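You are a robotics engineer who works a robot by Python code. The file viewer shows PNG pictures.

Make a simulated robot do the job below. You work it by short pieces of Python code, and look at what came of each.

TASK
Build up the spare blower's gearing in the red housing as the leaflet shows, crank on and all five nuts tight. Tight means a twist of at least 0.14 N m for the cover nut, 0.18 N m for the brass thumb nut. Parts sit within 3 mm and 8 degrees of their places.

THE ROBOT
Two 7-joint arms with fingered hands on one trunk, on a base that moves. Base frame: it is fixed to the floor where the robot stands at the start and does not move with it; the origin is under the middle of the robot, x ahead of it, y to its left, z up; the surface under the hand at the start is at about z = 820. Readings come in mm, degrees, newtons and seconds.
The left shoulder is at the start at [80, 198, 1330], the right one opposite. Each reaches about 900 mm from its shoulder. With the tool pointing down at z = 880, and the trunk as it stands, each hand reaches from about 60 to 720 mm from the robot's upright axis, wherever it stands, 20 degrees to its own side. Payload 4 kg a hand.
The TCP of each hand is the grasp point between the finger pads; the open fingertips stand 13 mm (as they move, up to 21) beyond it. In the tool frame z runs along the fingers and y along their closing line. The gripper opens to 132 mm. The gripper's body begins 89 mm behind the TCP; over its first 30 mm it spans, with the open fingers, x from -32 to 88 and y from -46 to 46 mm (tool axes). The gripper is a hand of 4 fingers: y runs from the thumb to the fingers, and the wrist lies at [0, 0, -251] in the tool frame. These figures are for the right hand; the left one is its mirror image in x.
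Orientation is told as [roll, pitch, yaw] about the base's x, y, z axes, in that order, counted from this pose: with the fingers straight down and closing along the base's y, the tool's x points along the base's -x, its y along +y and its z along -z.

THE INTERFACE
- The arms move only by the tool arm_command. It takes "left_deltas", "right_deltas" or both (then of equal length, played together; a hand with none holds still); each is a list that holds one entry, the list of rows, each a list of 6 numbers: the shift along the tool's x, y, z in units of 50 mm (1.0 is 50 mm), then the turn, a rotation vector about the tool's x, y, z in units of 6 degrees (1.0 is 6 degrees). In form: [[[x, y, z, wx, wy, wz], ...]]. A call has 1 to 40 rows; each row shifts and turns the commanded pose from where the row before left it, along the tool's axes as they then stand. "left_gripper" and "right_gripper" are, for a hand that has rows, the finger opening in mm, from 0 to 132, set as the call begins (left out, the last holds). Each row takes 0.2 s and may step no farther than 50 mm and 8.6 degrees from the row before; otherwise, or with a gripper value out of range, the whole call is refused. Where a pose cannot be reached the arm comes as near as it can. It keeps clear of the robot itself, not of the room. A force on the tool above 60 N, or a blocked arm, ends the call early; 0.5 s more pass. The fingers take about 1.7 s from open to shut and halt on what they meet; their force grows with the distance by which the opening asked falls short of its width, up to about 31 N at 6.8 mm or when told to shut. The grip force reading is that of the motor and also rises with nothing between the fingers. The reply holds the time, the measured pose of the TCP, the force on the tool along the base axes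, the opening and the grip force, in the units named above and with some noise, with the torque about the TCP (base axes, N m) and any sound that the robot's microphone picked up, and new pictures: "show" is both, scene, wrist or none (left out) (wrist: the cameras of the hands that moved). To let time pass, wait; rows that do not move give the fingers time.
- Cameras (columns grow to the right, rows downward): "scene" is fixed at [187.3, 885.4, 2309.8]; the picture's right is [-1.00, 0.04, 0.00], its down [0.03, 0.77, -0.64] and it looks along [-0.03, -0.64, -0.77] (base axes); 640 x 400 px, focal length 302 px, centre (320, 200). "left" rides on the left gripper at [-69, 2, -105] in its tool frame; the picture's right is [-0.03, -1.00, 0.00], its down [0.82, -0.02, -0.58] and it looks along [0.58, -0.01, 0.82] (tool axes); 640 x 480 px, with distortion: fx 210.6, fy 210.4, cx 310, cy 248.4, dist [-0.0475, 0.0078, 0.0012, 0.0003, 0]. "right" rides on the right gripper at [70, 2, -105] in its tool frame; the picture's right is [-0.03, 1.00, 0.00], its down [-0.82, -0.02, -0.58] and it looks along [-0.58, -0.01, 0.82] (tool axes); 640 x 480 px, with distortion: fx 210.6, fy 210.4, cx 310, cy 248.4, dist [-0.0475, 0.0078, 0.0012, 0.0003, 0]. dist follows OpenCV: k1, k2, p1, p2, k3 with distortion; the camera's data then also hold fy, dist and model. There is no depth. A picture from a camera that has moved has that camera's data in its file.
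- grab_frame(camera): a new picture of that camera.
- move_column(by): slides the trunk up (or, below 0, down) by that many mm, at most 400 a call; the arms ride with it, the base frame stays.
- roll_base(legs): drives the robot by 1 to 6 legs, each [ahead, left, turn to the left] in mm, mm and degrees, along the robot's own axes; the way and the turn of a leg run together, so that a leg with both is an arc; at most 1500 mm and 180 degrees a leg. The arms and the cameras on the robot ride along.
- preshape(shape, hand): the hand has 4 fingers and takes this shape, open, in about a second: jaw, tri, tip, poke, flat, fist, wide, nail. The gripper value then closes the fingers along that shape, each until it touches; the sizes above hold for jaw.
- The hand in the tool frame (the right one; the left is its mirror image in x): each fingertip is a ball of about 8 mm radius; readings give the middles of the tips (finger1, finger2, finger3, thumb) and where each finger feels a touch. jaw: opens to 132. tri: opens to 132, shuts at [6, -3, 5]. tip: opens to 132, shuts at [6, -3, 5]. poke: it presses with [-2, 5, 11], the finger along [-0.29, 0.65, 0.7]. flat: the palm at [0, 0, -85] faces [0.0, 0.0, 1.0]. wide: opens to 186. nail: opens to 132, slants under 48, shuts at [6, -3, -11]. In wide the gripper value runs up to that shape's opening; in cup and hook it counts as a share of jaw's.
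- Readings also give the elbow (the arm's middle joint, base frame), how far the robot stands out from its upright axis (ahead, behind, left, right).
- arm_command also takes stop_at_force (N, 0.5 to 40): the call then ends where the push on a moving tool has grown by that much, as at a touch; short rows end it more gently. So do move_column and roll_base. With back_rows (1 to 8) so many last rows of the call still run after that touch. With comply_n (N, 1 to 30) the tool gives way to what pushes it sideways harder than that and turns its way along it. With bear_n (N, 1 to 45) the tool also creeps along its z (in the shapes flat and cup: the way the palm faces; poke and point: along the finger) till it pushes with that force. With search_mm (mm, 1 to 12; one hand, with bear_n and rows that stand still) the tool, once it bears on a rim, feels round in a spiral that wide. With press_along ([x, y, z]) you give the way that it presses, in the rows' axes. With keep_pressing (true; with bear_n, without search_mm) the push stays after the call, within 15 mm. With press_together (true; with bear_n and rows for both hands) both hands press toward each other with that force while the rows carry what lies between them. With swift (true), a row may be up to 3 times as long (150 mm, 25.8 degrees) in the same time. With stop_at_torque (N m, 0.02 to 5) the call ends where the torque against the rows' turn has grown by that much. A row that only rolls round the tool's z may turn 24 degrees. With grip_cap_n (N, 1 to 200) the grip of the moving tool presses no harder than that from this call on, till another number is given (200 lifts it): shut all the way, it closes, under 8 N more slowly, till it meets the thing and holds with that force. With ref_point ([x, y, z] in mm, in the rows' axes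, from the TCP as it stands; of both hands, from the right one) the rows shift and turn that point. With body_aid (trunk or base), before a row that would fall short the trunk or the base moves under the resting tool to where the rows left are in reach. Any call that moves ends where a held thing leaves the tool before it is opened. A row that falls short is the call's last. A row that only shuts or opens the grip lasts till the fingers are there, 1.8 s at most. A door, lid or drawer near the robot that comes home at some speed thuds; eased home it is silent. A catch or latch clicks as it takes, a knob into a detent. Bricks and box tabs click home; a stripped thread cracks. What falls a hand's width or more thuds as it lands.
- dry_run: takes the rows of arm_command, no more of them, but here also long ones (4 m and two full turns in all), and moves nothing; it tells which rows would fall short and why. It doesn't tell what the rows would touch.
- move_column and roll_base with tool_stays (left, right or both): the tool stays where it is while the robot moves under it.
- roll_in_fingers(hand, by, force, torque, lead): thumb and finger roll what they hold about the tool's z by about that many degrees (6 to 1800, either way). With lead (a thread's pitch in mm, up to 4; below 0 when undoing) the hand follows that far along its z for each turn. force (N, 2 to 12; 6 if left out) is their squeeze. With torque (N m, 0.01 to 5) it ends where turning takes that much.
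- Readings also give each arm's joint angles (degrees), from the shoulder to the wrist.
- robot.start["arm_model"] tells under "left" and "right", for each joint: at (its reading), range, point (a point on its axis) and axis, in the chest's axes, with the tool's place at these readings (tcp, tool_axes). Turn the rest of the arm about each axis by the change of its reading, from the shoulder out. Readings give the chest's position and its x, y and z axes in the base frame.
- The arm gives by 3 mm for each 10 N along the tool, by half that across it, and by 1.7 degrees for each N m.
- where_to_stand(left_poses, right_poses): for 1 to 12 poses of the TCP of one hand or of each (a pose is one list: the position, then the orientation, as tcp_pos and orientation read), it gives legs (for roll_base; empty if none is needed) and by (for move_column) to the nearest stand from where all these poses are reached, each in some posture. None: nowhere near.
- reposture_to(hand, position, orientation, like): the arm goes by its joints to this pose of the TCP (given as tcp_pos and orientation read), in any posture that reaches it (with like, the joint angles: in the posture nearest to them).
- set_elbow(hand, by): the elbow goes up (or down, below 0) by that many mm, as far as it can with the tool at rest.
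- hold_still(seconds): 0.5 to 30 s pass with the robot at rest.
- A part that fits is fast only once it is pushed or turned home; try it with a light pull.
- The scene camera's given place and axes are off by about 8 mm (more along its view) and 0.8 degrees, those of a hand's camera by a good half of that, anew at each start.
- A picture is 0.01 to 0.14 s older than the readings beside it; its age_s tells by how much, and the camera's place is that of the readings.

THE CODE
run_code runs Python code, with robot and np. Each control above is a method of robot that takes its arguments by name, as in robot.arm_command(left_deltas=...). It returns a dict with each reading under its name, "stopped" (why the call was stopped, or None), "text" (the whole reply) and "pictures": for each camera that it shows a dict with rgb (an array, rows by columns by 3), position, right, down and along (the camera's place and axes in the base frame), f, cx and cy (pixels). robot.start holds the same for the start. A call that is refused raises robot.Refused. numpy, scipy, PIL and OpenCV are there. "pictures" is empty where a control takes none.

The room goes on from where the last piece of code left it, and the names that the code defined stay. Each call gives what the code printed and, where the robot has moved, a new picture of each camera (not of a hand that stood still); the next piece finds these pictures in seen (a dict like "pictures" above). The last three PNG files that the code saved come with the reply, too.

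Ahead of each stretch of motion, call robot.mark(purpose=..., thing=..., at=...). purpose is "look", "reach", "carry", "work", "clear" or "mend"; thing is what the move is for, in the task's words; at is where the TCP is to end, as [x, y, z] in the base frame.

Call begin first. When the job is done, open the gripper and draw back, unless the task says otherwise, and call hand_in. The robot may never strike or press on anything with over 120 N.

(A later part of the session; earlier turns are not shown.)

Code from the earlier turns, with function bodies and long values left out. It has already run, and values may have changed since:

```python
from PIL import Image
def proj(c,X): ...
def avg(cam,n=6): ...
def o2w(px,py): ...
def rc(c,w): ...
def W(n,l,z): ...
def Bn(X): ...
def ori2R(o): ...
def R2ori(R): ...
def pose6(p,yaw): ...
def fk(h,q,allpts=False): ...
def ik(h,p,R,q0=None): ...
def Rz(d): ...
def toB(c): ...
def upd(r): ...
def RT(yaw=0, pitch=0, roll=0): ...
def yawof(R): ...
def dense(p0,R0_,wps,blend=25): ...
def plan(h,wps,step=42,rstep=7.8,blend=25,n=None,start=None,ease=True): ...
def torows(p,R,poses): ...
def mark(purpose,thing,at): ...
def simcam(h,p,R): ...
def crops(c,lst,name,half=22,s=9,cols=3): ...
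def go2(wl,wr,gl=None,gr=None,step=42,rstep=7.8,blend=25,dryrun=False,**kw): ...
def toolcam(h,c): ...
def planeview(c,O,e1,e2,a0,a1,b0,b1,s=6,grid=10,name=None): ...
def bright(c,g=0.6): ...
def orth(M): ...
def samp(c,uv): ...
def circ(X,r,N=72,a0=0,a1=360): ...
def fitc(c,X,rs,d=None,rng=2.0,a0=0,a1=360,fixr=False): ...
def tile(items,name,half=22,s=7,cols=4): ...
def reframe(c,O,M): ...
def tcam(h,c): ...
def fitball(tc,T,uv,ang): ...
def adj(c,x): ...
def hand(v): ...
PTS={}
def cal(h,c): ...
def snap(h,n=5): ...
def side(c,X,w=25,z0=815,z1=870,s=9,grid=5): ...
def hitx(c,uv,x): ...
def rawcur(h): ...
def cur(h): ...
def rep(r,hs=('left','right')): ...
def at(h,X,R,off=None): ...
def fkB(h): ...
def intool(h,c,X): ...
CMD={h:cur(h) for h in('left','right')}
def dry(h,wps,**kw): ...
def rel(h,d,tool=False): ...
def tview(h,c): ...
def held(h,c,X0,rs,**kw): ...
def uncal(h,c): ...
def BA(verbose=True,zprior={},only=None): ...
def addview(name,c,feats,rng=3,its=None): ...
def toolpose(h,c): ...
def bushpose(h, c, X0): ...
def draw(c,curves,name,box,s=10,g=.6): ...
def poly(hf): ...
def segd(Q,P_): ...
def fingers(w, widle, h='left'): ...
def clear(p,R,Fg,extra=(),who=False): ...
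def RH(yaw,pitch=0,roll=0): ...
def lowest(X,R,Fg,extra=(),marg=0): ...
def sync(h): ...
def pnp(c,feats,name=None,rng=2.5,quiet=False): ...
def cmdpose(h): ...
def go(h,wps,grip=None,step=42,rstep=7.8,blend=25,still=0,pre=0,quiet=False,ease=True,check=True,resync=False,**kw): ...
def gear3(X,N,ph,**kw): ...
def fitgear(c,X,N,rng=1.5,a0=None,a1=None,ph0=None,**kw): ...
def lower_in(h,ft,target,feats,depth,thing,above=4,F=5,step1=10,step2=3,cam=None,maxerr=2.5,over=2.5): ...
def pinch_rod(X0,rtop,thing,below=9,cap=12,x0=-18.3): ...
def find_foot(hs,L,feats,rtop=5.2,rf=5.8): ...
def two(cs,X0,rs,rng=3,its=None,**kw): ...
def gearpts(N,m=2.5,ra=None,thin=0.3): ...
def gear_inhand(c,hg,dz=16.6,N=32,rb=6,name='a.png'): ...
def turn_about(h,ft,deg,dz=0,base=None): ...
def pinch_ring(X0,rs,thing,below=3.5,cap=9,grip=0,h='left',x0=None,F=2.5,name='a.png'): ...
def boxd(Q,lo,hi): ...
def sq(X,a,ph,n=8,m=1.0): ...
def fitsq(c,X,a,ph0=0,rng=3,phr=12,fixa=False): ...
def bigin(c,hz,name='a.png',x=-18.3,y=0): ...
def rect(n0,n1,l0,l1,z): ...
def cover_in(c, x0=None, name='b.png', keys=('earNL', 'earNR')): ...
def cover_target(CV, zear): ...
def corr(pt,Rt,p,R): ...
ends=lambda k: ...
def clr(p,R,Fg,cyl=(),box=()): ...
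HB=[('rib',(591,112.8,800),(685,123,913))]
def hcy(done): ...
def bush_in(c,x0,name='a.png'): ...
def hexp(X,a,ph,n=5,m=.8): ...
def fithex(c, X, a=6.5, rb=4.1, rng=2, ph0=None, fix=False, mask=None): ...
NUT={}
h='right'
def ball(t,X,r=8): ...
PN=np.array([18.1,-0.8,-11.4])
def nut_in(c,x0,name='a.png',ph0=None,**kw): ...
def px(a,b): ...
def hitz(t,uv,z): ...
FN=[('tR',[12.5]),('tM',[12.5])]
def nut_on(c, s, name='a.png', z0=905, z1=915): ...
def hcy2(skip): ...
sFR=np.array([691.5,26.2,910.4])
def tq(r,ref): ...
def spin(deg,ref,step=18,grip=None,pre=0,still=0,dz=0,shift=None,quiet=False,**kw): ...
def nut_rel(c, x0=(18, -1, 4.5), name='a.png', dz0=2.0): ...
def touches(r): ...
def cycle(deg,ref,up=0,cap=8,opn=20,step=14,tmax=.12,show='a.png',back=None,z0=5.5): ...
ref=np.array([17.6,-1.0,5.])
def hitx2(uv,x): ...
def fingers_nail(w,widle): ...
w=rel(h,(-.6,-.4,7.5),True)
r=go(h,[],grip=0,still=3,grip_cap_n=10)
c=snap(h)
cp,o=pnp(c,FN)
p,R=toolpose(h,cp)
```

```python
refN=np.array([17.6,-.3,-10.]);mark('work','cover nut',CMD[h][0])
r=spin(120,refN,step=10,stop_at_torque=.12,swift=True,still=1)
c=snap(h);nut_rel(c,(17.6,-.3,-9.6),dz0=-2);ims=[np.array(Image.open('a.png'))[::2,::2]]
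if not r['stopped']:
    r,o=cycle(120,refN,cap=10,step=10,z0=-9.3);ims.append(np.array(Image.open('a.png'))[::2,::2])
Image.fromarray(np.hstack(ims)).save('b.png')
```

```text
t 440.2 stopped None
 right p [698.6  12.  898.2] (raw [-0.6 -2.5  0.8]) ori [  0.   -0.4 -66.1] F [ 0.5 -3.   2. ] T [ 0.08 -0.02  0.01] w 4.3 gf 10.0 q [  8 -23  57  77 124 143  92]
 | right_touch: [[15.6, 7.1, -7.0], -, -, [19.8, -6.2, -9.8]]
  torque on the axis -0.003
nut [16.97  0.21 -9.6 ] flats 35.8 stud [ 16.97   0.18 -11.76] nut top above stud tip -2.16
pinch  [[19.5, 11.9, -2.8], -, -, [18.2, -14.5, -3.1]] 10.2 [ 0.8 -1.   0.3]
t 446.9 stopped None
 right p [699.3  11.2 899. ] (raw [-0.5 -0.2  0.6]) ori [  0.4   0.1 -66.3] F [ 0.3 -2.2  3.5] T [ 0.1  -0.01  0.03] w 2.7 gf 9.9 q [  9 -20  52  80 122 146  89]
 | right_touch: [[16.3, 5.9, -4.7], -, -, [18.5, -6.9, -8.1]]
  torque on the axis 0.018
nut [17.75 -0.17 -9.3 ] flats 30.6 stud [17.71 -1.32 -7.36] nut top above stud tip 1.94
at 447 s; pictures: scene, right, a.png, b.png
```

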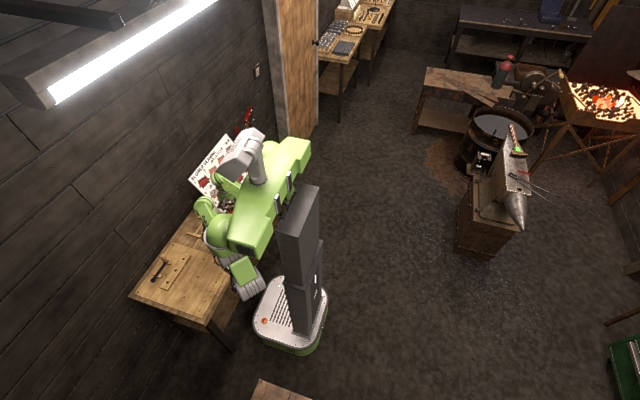

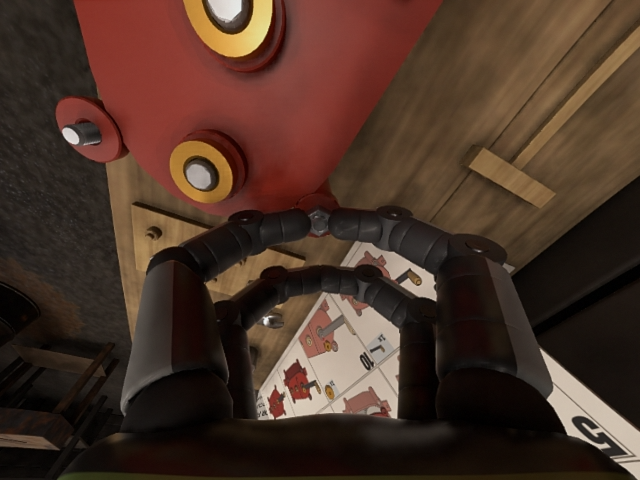

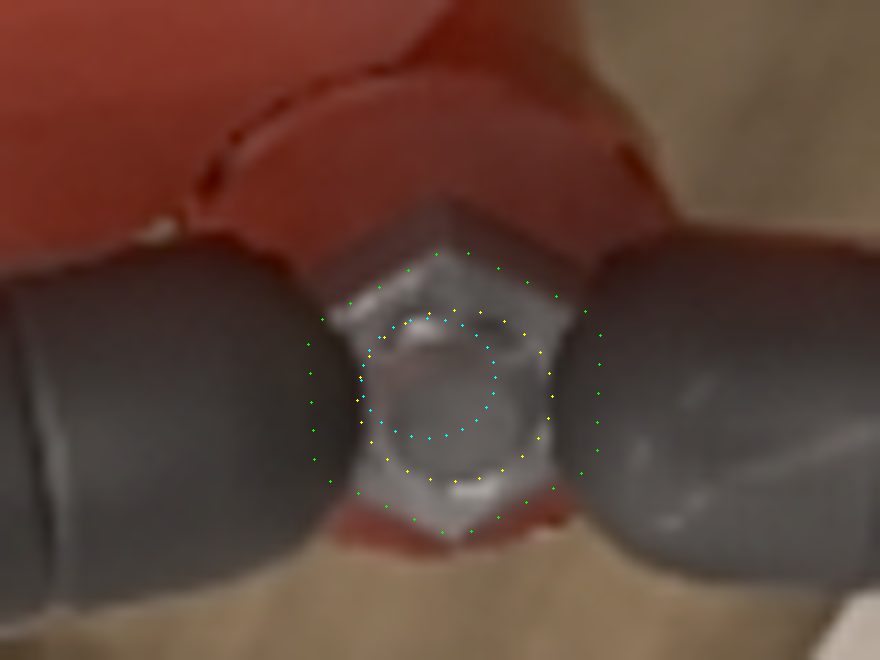

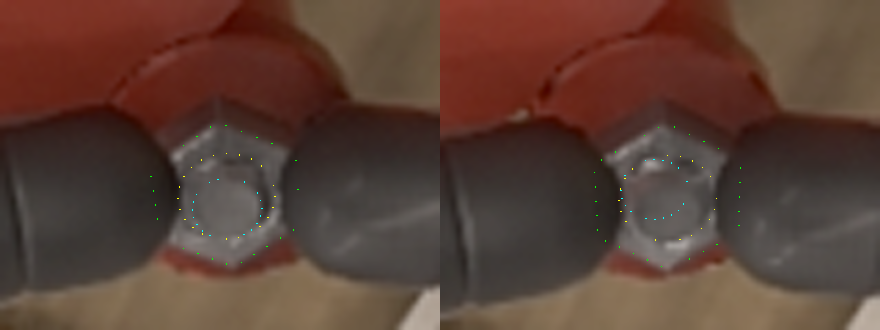

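```python
def pinch_ok(r,ylim=10):
    t=[q for q in (r.get(h+'_touch') or []) if q]
    return len(t)>=2 and abs(t[0][1]-t[-1][1])<2*ylim-1.5
def mforce(r):
    l=[q for q in r['text'].split('\n') if q.startswith(h+'_mean force')]
    return Bn(np.array(eval(l[0].split(':',1)[1]))).round(1) if l else None
def cycle(deg,ref,up=0,cap=8,opn=20,step=14,tmax=.12,show='a.png',back=None,z0=5.5,dz0=-2):
    r=spin(-(deg if back is None else back),ref,step=20,grip=opn,pre=1,swift=True,dz=-up,quiet=True)
    if r['stopped']: rep(r,(h,));return r,None
    r=go(h,[],grip=0,still=2,grip_cap_n=cap,quiet=True);print('pinch',touches(r),r[h+'_width'],mforce(r))
    if not pinch_ok(r): print('bad pinch');return r,None
    r=spin(deg,ref,step=step,stop_at_torque=tmax,swift=True,still=1)
    c=snap(h);return r,nut_rel(c,(ref[0],ref[1],z0),show,dz0=dz0)
ims=[]
for i in range(3):
    r,o=cycle(120,refN,cap=10,step=10,z0=-8.5,up=1.2 if i==0 else 0,opn=19)
    if o is None: break
    ims.append(np.array(Image.open('a.png'))[::2,::2])
    if r['stopped']: break
if ims: Image.fromarray(np.hstack(ims)).save('b.png')
```

```text
pinch  [[18.0, 4.1, -6.5], -, -, [18.7, -7.8, -7.7]] 5.1 [-0.5 -0.1  0.5]
t 454.4 stopped None
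 right p [699.8  12.8 899.1] (raw [-1.8 -0.1  0. ]) ori [  0.2  -0.2 -66. ] F [0.  4.  2.6] T [0.04 0.   0.  ] w 3.7 gf 9.7 q [  8 -19  49  83 120 147  88]
 | right_touch: [[17.2, 5.3, -4.6], -, -, [14.7, -8.3, -5.6]]
  torque on the axis 0.03
nut [15.33 -1.04 -8.5 ] flats 17.2 stud [15.31 -1.86 -7.16] nut top above stud tip 1.34
pinch  [[20.0, 5.9, -5.3], -, -, [16.9, -7.8, -7.1]] 4.9 [-0.3 -0.1  0.2]
t 462.5 stopped None
 right p [699.5  12.7 900.3] (raw [-0.5 -0.2 -1.2]) ori [  0.1  -0.2 -66.1] F [0.2 2.3 3.7] T [0.04 0.   0.  ] w 3.8 gf 9.9 q [  8 -18  47  84 119 149  87]
 | right_touch: [[17.4, 6.1, -3.9], -, -, [14.4, -7.9, -3.3]]
  torque on the axis 0.021
nut [16.48 -1.09 -8.5 ] flats 17.0 stud [ 16.48  -0.94 -11.46] nut top above stud tip -2.96
pinch  [[19.2, 6.0, -9.3], -, -, -] 6.2 [0.1 0.  0.4]
bad pinch
at 467 s; pictures: scene, right, a.png, b.png
```

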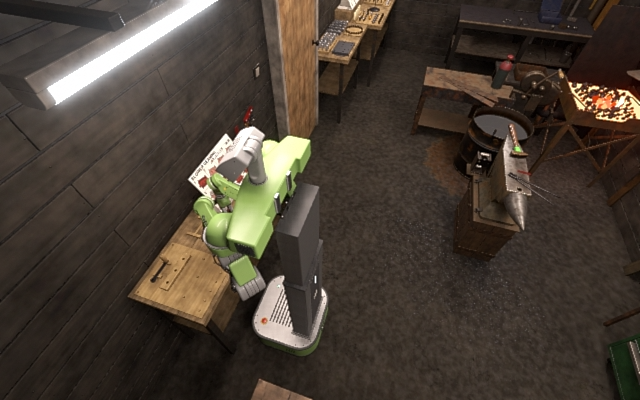

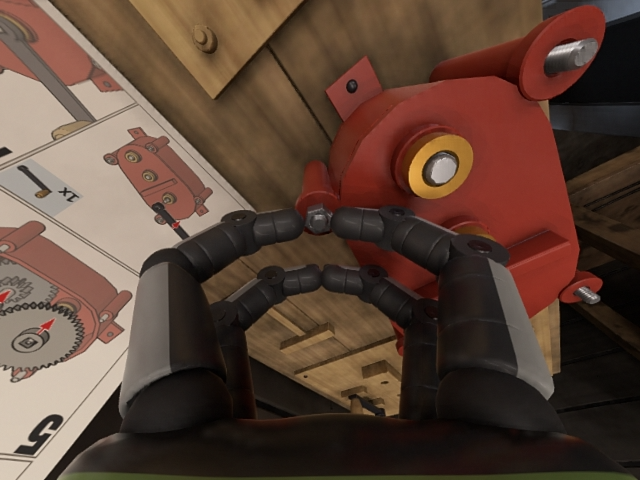

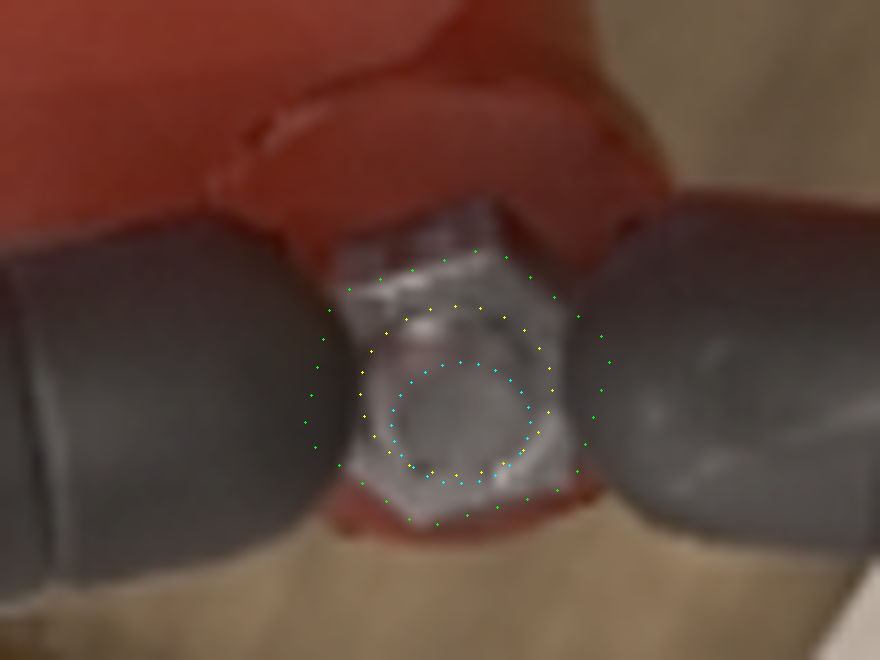

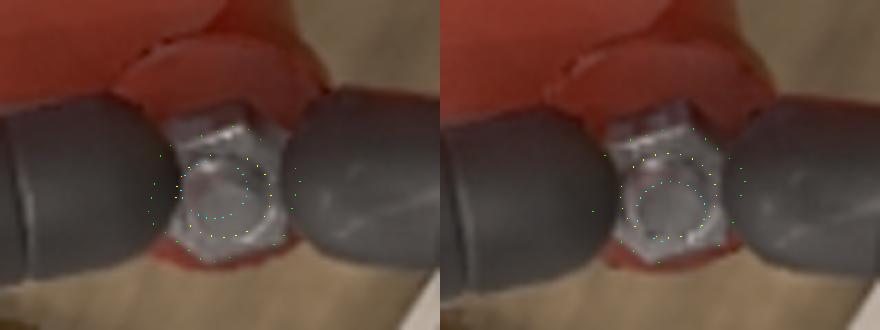

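```python
r=go(h,[],grip=0,still=3,grip_cap_n=18);print(r['right_fingertips'])
c=snap(h);nut_rel(c,(17.6,-.3,-8.3),'b.png',dz0=-3)
if pinch_ok(r):
    r=spin(120,refN,step=6,stop_at_torque=.13,still=1);print(r['right_fingertips'])
    c=snap(h);nut_rel(c,(17.6,-.3,-8.3),dz0=-3)
```

```text
t 467.6 stopped None
 right p [702.3  40.9 899.8] (raw [-1.   0.9 -1.1]) ori [-0.1 -0.3 54.1] F [ 0.1 -0.1  1.1] T [ 0.    0.   -0.07] w 3.3 gf 17.7 q [  4 -27  65  70 129 136 -19]
 | left_mean force: [-0.21, 0.02, -0.23]
 | right_mean force: [-0.21, 0.13, 0.22]
 | right_touch: [[20.6, 5.8, -3.9], -, -, [17.2, -8.0, -5.9]]
  cmd [702.3  41.6 900. ]
[[18.4, 12.0, -10.0], [-18.2, 7.2, -11.0], [-17.8, -3.5, -11.0], [18.1, -12.6, -10.8]]
nut [17.93 -0.6  -8.3 ] flats 28.5 stud [ 17.94  -0.46 -11.36] nut top above stud tip -3.06
t 469.4 stopped stopped in row 6 (right hand): the torque grew by the amount asked; the commanded pose is now the measured one
 right p [707.1  34.9 901. ] (raw [ 0.4 -1.4 -1.6]) ori [ 0.   0.1 24. ] F [ 0.5  2.6 -0.1] T [0.   0.02 0.1 ] w 2.6 gf 17.9 q [  5 -23  59  72 126 140   8]
 | right_touch: [[15.6, 5.6, -3.3], -, -, [20.2, -7.5, -4.9]]
 | stopped in row 6 (right hand): the torque grew by the amount asked; the commanded pose is now the measured one
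  torque on the axis 0.138
[[18.2, 11.0, -9.5], [-18.2, 7.2, -11.0], [-17.8, -3.5, -11.0], [18.1, -12.6, -10.8]]
nut [18.02 -0.79 -8.3 ] flats 34.0 stud [ 18.    -1.13 -11.97] nut top above stud tip -3.67
at 469 s; pictures: scene, right, b.png, a.png
```

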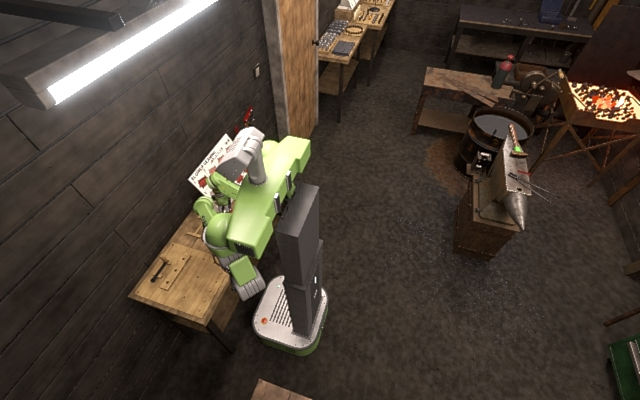

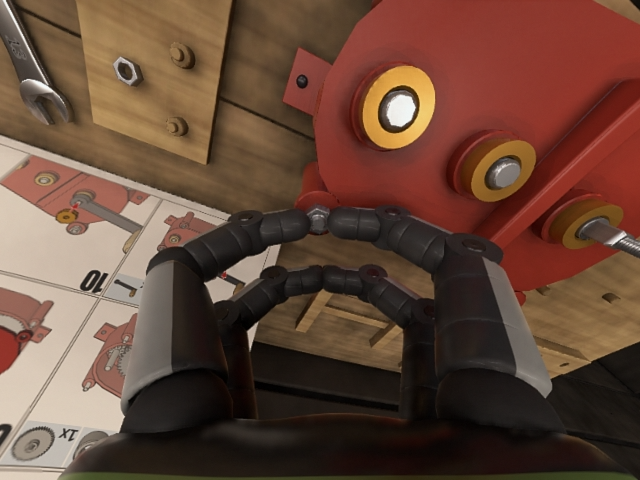

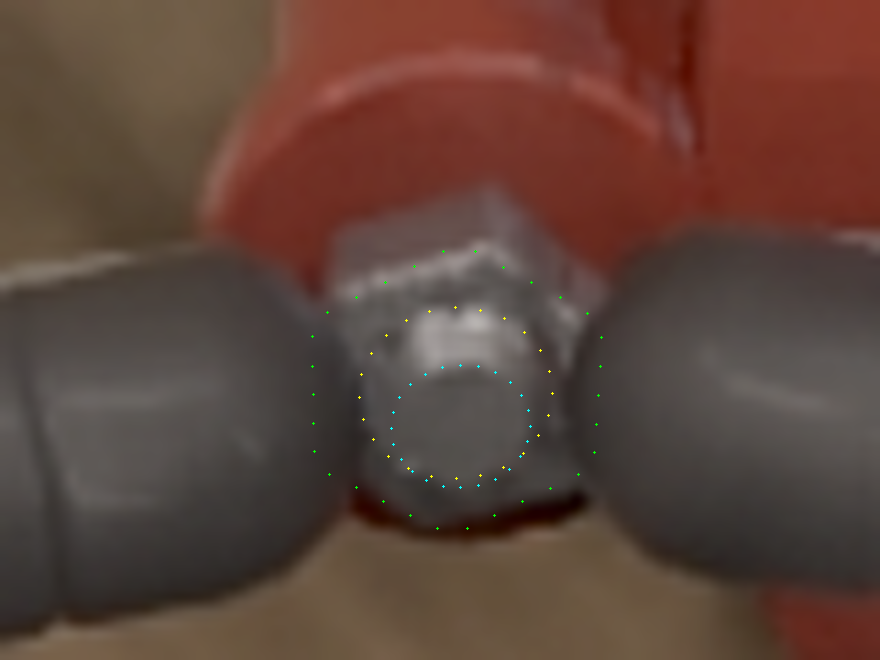

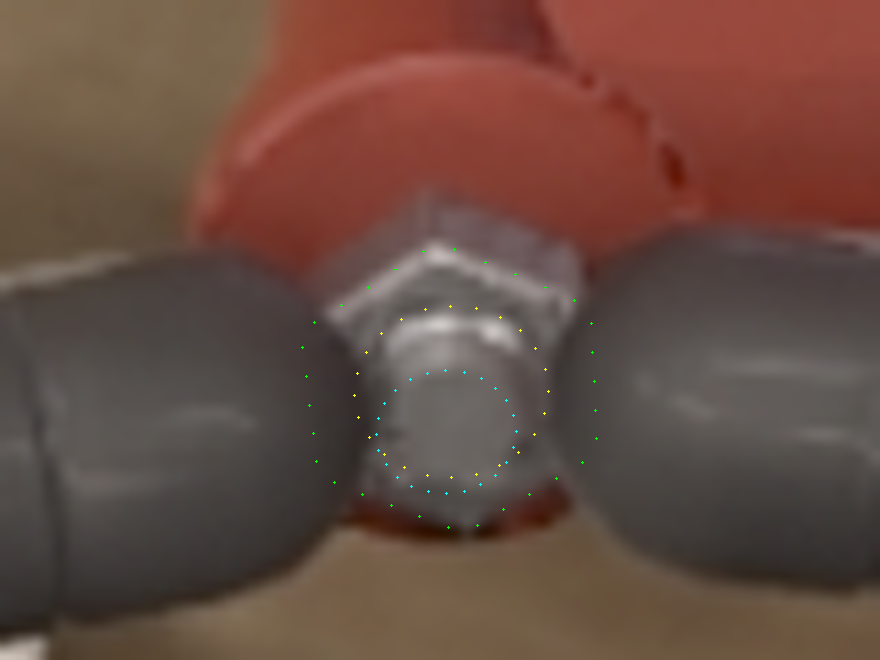

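```python
g=robot.grab_frame(camera='right');print([k for k in g.keys()][:12])
def tmean(ref,n=10):
    v=[];Fs=[]
    for i in range(n):
        g=robot.grab_frame(camera=h)
        if h+'_ft_torque' not in g: g=robot.hold_still(seconds=.5)
        upd(g);v.append(tq(g,ref));Fs.append(Bn(g[h+'_wrist_force']))
    print('torque %.3f +- %.3f'%(np.mean(v),np.std(v)/np.sqrt(n)),'F',np.mean(Fs,0).round(1),'t',g.get('t'));return np.mean(v)
tmean(refN,4)
r=go(h,[],grip=0,still=2,grip_cap_n=30);tmean(refN,4)
c=snap(h);nut_rel(c,(17.8,-.6,-8.3),'b.png',dz0=-3)
r=spin(8,refN,step=2,stop_at_torque=.12,still=1);print(r['right_fingertips']);tmean(refN,4)
c=snap(h);nut_rel(c,(17.8,-.6,-8.3),dz0=-3)
```

```text
['stopped', 'text', 'taken', 'pictures']
torque 0.068 +- 0.010 F [-0.   2.1 -0.1] t 471.4
t 472.0 stopped None
 right p [707.1  34.6 901.2] (raw [ 0.4 -1.4 -1.6]) ori [-0.   0.1 24. ] F [0.4 0.7 0.6] T [ 0.01 -0.02  0.04] w 1.7 gf 30.1 q [  5 -23  59  73 126 140   8]
 | left_mean force: [0.19, -0.05, -0.44]
 | right_mean force: [0.83, 2.28, 0.01]
 | right_touch: [[14.4, 6.3, -3.0], -, -, [20.0, -7.0, -4.6]]
  cmd [707.3  34.2 900.2]
torque 0.161 +- 0.013 F [ 1.8 -0.4  2.5] t 474.1
nut [18.47 -0.34 -8.3 ] flats 34.0 stud [ 18.45  -0.78 -12.26] nut top above stud tip -3.96
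t 475.9 stopped None
 right p [708.7  33.  900.4] (raw [-0.  -1.1 -2.2]) ori [-0.  -0.1 16.4] F [0.9 0.  3.3] T [-0.06  0.07  0.24] w 0.8 gf 30.4 q [  5 -22  58  74 125 141  14]
 | right_touch: [[15.2, 5.8, -3.2], -, -, [21.5, -7.2, -3.9]]
  torque on the axis 0.235
[[18.2, 11.0, -9.5], [-18.6, 5.8, -11.3], [-18.5, -3.3, -12.4], [18.1, -12.2, -10.5]]
torque 0.234 +- 0.007 F [0.8 0.2 2.5] t 478.0
nut [18.48 -0.53 -8.3 ] flats 34.0 stud [ 18.47  -0.78 -14.96] nut top above stud tip -6.66
at 478 s; pictures: scene, right, b.png, a.png
```

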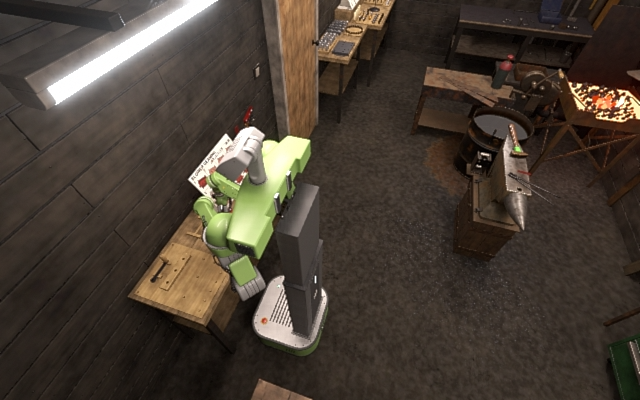

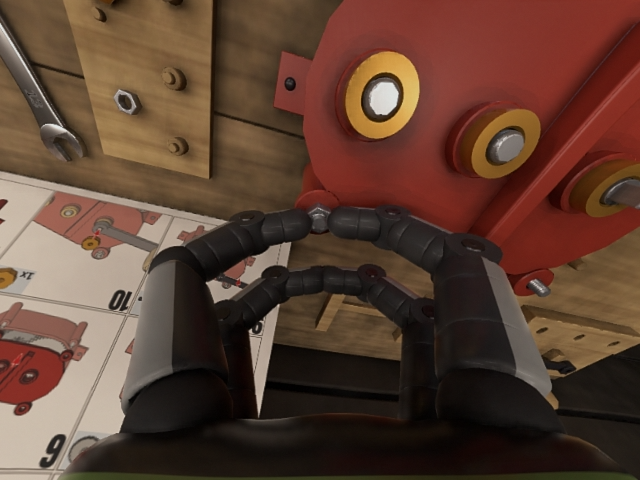

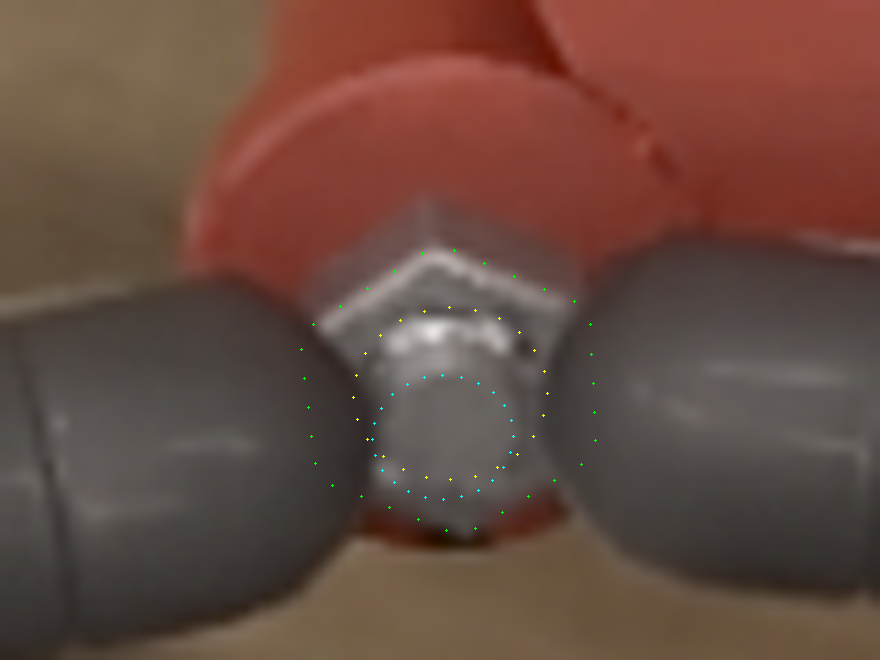

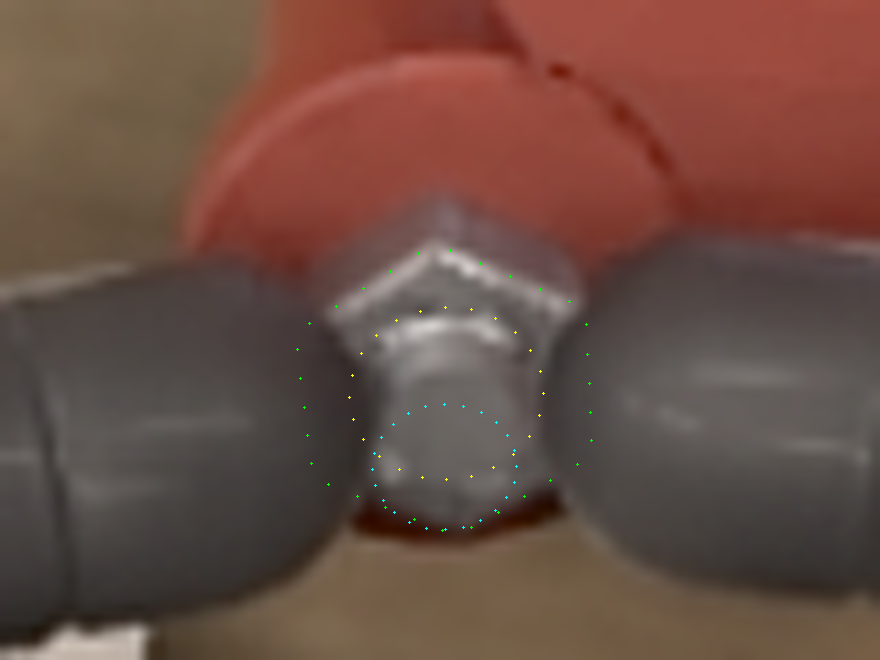

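```python
r=spin(6,refN,step=2,stop_at_torque=.12,still=1);print(r['right_fingertips']);tmean(refN,3)
c=snap(h);nut_rel(c,(18.2,-.6,-8.3),dz0=-3)
```

```text
t 479.7 stopped None
 right p [709.9  30.  900. ] (raw [ 0.1  0.4 -0.4]) ori [ 0.1  0.  10.6] F [0.9 1.2 1.7] T [-0.06  0.08  0.26] w 0.8 gf 29.5 q [  5 -21  57  74 125 142  19]
 | right_touch: [[14.7, 6.0, -3.5], -, -, [19.6, -8.2, -4.0]]
  torque on the axis 0.277
[[18.2, 11.0, -9.5], [-18.6, 5.8, -11.3], [-18.5, -3.3, -12.4], [18.1, -12.2, -10.5]]
torque 0.261 +- 0.013 F [0.8 0.6 2.9] t 481.2
nut [18.56 -0.23 -8.3 ] flats 44.1 stud [ 18.53  -0.7  -12.03] nut top above stud tip -3.73
at 481 s; pictures: scene, right, a.png
```

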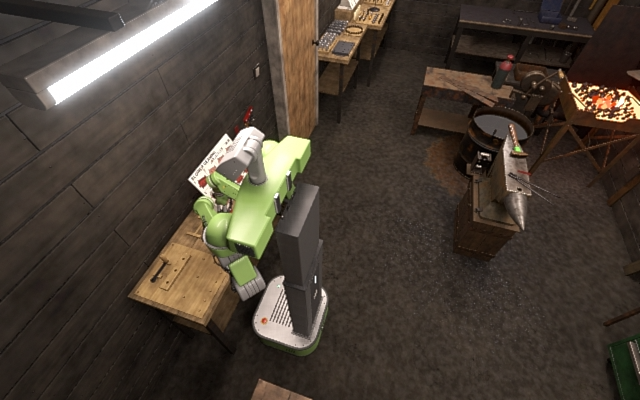

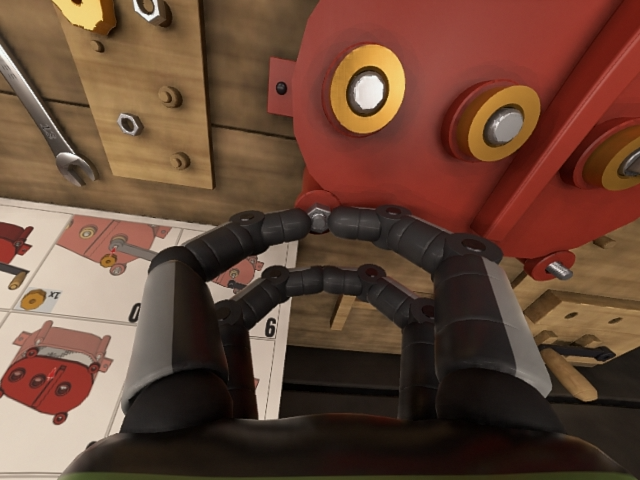

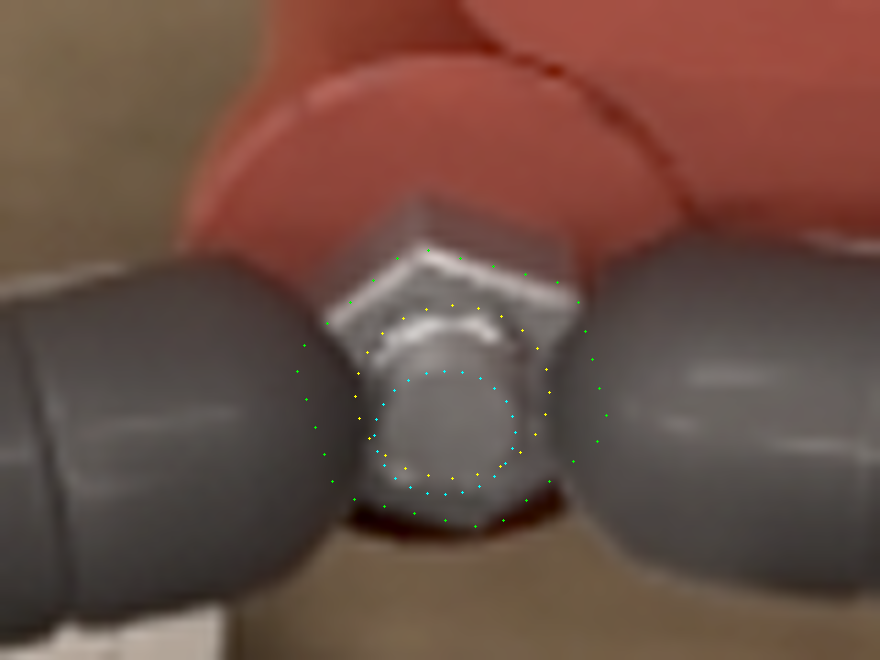

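```python
def bcy(skip,gone=()):
    L=[('nut1',NUT['nut1'][0],7.5,834.5),('nut4',NUT['nut4'][0],7.5,834.5),('nut2',NUT['nut2'][0],7.5,842),('thumb',PTS['thumb'],13.3,841),('pin',(631.5,-121),2.5,832)]
    for X in ((569.1,-79),(610.8,-79.3),(652.6,-79.6),(694.2,-79.6)): L+=[('peg',X,6.3,835.5),('pegpin',X,3,840)]
    return [q for q in L if q[0]!=skip and q[0] not in gone]
for k,ys in (('nut4',(-156,-96,-36,24,84,144)),('nut1',(-129,-69,-9,51,111,171))):
    X=NUT[k][0]*[1,1,0]+[0,0,836.3]
    for gone in ((),('nut2',)):
        print(k,gone,[(y,)+tuple(map(str,min(clr(at(h,X,RT(y),(18,0,-11.3)),RT(y),f,bcy(k,gone)) for f in (fingers_nail(18.5,18.5),fingers_nail(12.5,6))))) for y in ys])
```

```text
nut4 () [(-156, '-5.4', 'pegpin'), (-96, '0.1', 'thumb'), (-36, '-7.1', 'pegpin'), (24, '-7.5', 'peg'), (84, '-9.4', 'pegpin'), (144, '-9.6', 'pegpin')]
nut4 ('nut2',) [(-156, '-5.4', 'pegpin'), (-96, '0.1', 'thumb'), (-36, '-7.1', 'pegpin'), (24, '-7.5', 'peg'), (84, '-9.4', 'pegpin'), (144, '-9.6', 'pegpin')]
nut1 () [(-129, '-0.3', 'thumb'), (-69, '-4.0', 'thumb'), (-9, '-13.0', 'thumb'), (51, '-7.5', 'thumb'), (111, '-7.6', 'pegpin'), (171, '-3.3', 'peg')]
nut1 ('nut2',) [(-129, '-0.3', 'thumb'), (-69, '-4.0', 'thumb'), (-9, '-13.0', 'thumb'), (51, '-7.5', 'thumb'), (111, '-7.6', 'pegpin'), (171, '-3.3', 'peg')]
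at 481 s; pictures: none, as the robot has not moved
```

```python
for k,ys in (('nut4',range(-108,-66,4)),('nut1',range(-155,-120,5))):
    X=NUT[k][0]*[1,1,0]+[0,0,836.3]
    print(k,[(y,)+tuple(map(str,min(clr(at(h,X,RT(y),(18,0,-11.3)),RT(y),f,bcy(k)) for f in (fingers_nail(17.7,17.7),fingers_nail(12.5,6))))) for y in ys])
```

```text
nut4 [(-108, '-0.1', 'thumb'), (-104, '3.3', 'thumb'), (-100, '2.0', 'thumb'), (-96, '0.6', 'thumb'), (-92, '-0.3', 'thumb'), (-88, '-0.7', 'thumb'), (-84, '-0.7', 'thumb'), (-80, '-0.1', 'thumb'), (-76, '0.9', 'thumb'), (-72, '1.6', 'pin'), (-68, '2.7', 'pin')]
nut1 [(-155, '-2.4', 'peg'), (-150, '-0.3', 'peg'), (-145, '1.9', 'peg'), (-140, '4.2', 'peg'), (-135, '3.2', 'thumb'), (-130, '0.3', 'thumb'), (-125, '-2.7', 'thumb')]
at 481 s; pictures: none, as the robot has not moved
```

```python
Ry=RT(-103);n4=NUT['nut4'][0];pH=at(h,n4+[0,0,24],Ry,PN)
p0=CMD[h][0];mark('clear','cover nut',p0+[0,0,28])
r=go(h,[(p0+[0,0,28],CMD[h][1])],grip=21,pre=1,quiet=True)
c,o=pnp(snap(h),FN);R21=c;nut_on(c,sFR,'b.png',z0=905,z1=910)
mark('reach','cover nut',pH)
wps=[(np.array([690,-60,925.]),RT(-55),30),(pH+[0,0,30],RT(-98),15),(pH,Ry)]
r=go(h,wps,still=1)
c=snap(h);X,ph,a=fithex(c,n4,rng=3);print(X,ph,a,intool(h,c,X))
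Fg=fingers_nail(17.7,17.7);pG=at(h,X*[1,1,0]+[0,0,836.3],Ry,PN);Q=pG+Fg[[0,7,24,31,48,55,72,79],:3]@Ry.T
u=proj(c,X)[0].astype(int);draw(c,[hexp(X,a,ph)[0],np.vstack([circ(q,8.5,24) for q in Q])],'a.png',(u[0]-130,u[1]-80,u[0]+130,u[1]+110),4,.7);
```

```text
pnp shift [-0.26 -1.75 -0.72] rot [ 0.01 -0.   -0.07] {'tR': [-0.1, 0.4], 'tM': [-0.1, -0.5]}
nut top [691.39  26.7  907.44] flats 48.1
t 486.9 stopped None
 right p [ 668.2 -129.5  846.5] (raw [-0.7 -1.8  0.9]) ori [  -0.    -0.1 -103.5] F [-0.5  1.   0. ] T [-0.01  0.02  0.04] w 20.8 gf 0.1 q [ 31  -4  22  90 127 138 110]
  cmd [ 670.3 -130.3  846.9]
[ 673.89 -111.29  834.29] 51.604881190289554 6.384625271530775 [19.02  1.31 12.15]
at 487 s; pictures: scene, right, b.png, a.png
```

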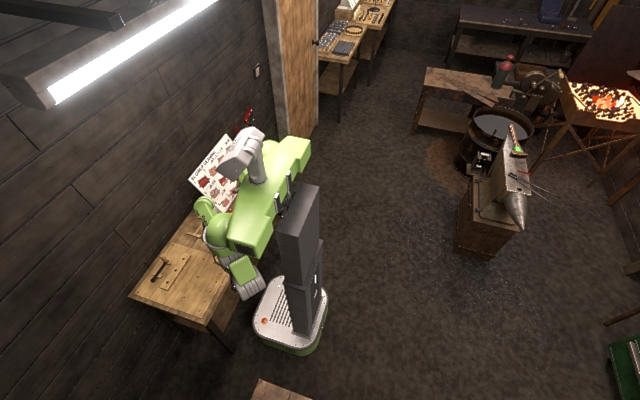

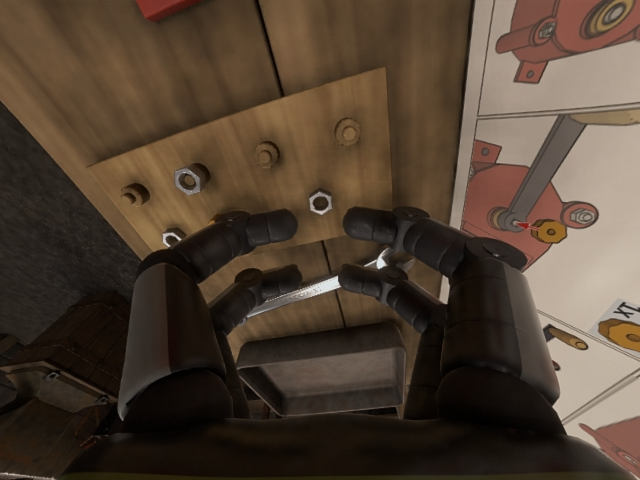

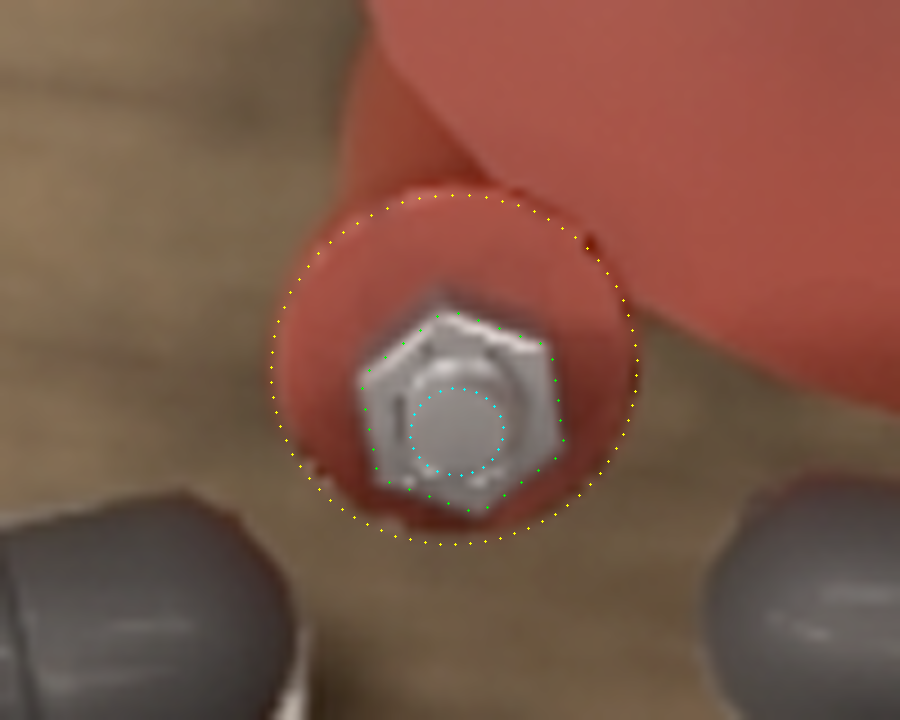

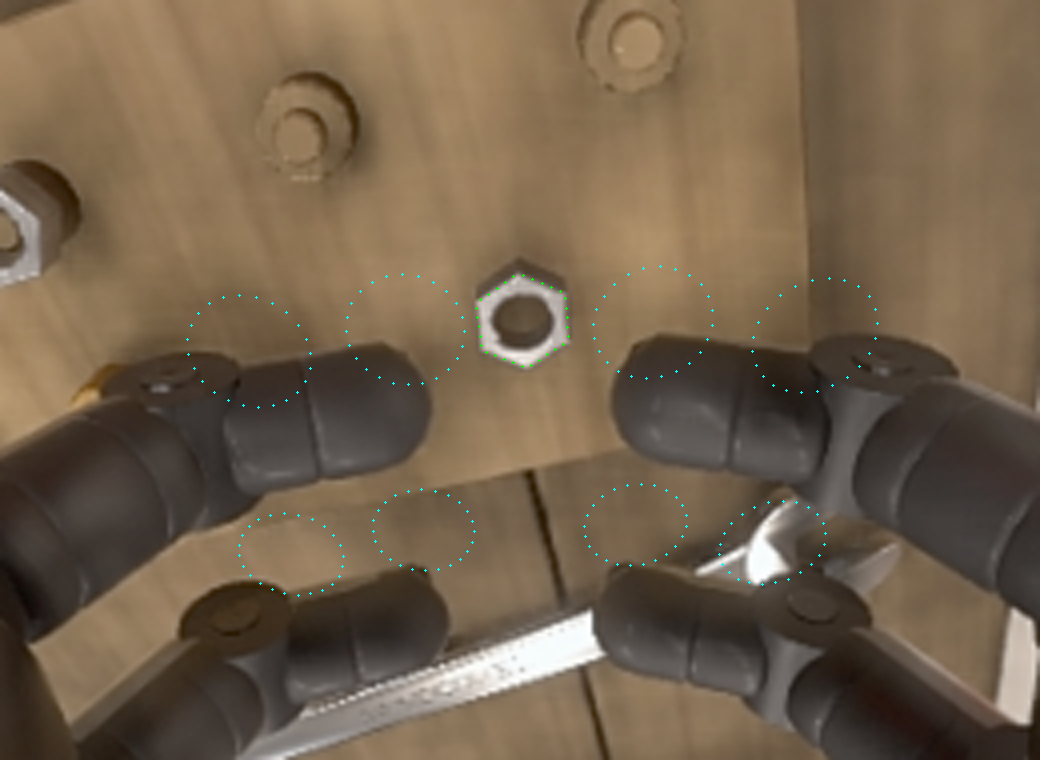

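```python
tt=intool(h,c,X);d=tt-(PN+[-.3,.4,.9]);w=rel(h,d,True);mark('reach','cover nut',w[0]);print(d,w[0])
r=go(h,[rel(h,(d[0],d[1],d[2]*.4),True),w],step=4,blend=2,stop_at_force=2.5,still=2)
c=snap(h);hn,ph=nut_in(c,PN+[0,0,2]);print(r['right_fingertips'])
```

```text
[ 1.22  1.71 22.65] [ 672.25 -129.47  824.24]
t 489.1 stopped stopped in row 8 (right hand): the force on the tool changed by as much as was asked; the commanded pose now lies on the row's line, as far along as the tool got
 right p [ 670.4 -128.4  825.6] (raw [-1.2 -0.6  0. ]) ori [  -0.2   -0.  -103.4] F [ 1.2 -0.5  0.7] T [ 0.   -0.01  0.  ] w 20.8 gf 0.0 q [ 31  -3  19  89 132 132 114]
 | stopped in row 8 (right hand): the force on the tool changed by as much as was asked; the commanded pose now lies on the row's line, as far along as the tool got
  cmd [ 672.2 -129.5  824.2]
nut in hand [17.7   0.61 -9.4 ] flats 33.9 a 6.23
[[18.3, 19.1, -11.2], [-18.0, 17.6, -10.8], [-17.9, -17.6, -10.8], [18.8, -17.9, -10.9]]
at 489 s; pictures: scene, right, a.png
```

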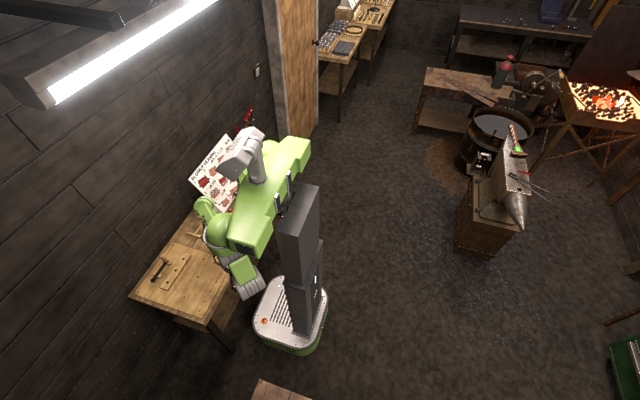

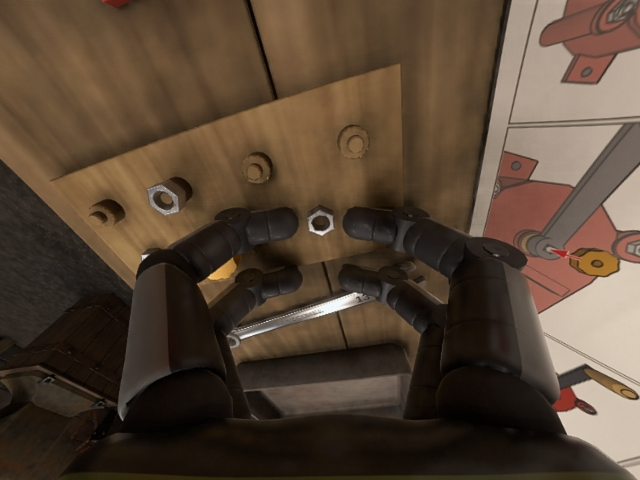

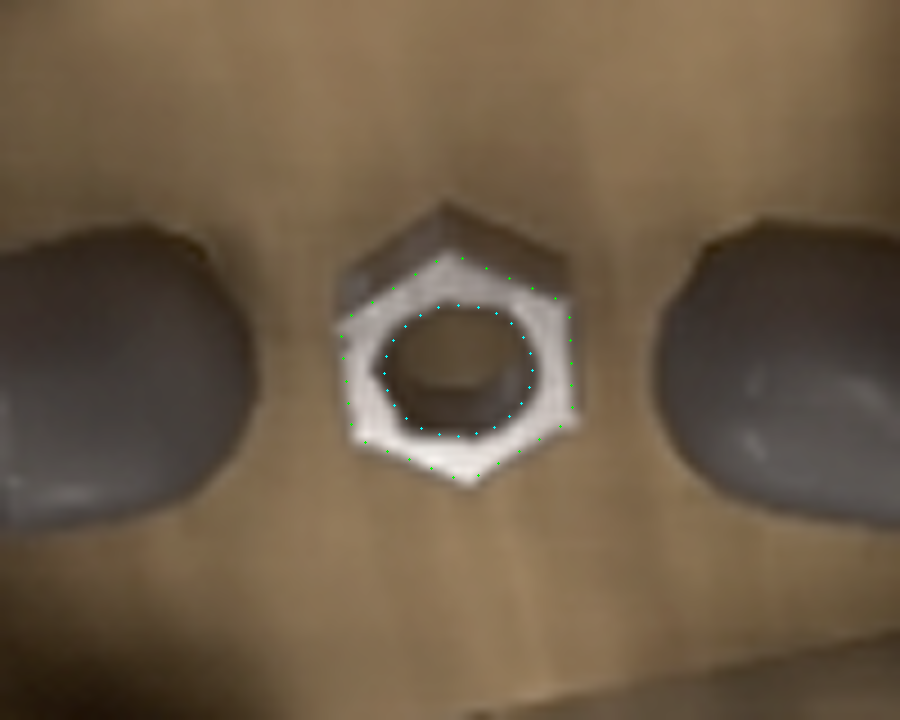

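```python
r=go(h,[],grip=0,still=6,grip_cap_n=7,bear_n=3);print(r['right_fingertips'])
c=snap(h);hn,ph=nut_in(c,PN+[0,0,2],'b.png')
w=rel(h,(0,0,20));mark('carry','cover nut',w[0])
r=go(h,[w],step=8)
c=snap(h);hn,ph=nut_in(c,PN+[0,0,2]);print(r['right_fingertips'])
```

```text
t 491.0 stopped None
 right p [ 671.2 -127.1  824.8] (raw [-0.8 -1.7 -0. ]) ori [  -0.1    0.1 -103.3] F [ 0.4 -0.3  3.6] T [ 0.04 -0.01 -0.02] w 4.7 gf 7.1 q [ 31  -3  18  89 132 132 114]
 | left_mean force: [0.09, -0.04, -0.18]
 | right_mean force: [0.16, -0.05, 2.54]
 | right_touch: [[16.7, 6.6, -7.8], -, -, [19.0, -7.0, -9.4]]
  cmd [ 669.8 -128.7  825.6]
[[18.0, 11.8, -10.9], [-17.9, 5.9, -11.8], [-18.0, -6.1, -11.8], [18.0, -12.4, -10.8]]
nut in hand [17.3  -0.13 -9.4 ] flats 42.1 a 6.28
t 492.1 stopped None
 right p [ 670.7 -127.   844.2] (raw [-2.4 -1.5 -1.7]) ori [   0.     0.  -103.4] F [-0.1  1.2  0.3] T [ 0.02 -0.02 -0.02] w 3.8 gf 6.8 q [ 31  -4  22  90 128 137 111]
 | right_touch: [[17.8, 6.2, -4.5], -, -, [18.3, -7.4, -4.7]]
  cmd [ 670.8 -128.   844.8]
nut in hand [18.62 -0.12 -9.4 ] flats 30.4 a 6.14
[[18.3, 11.2, -11.3], [-17.9, 5.9, -11.8], [-18.0, -6.1, -11.8], [18.0, -12.4, -10.8]]
at 492 s; pictures: scene, right, b.png, a.png
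```

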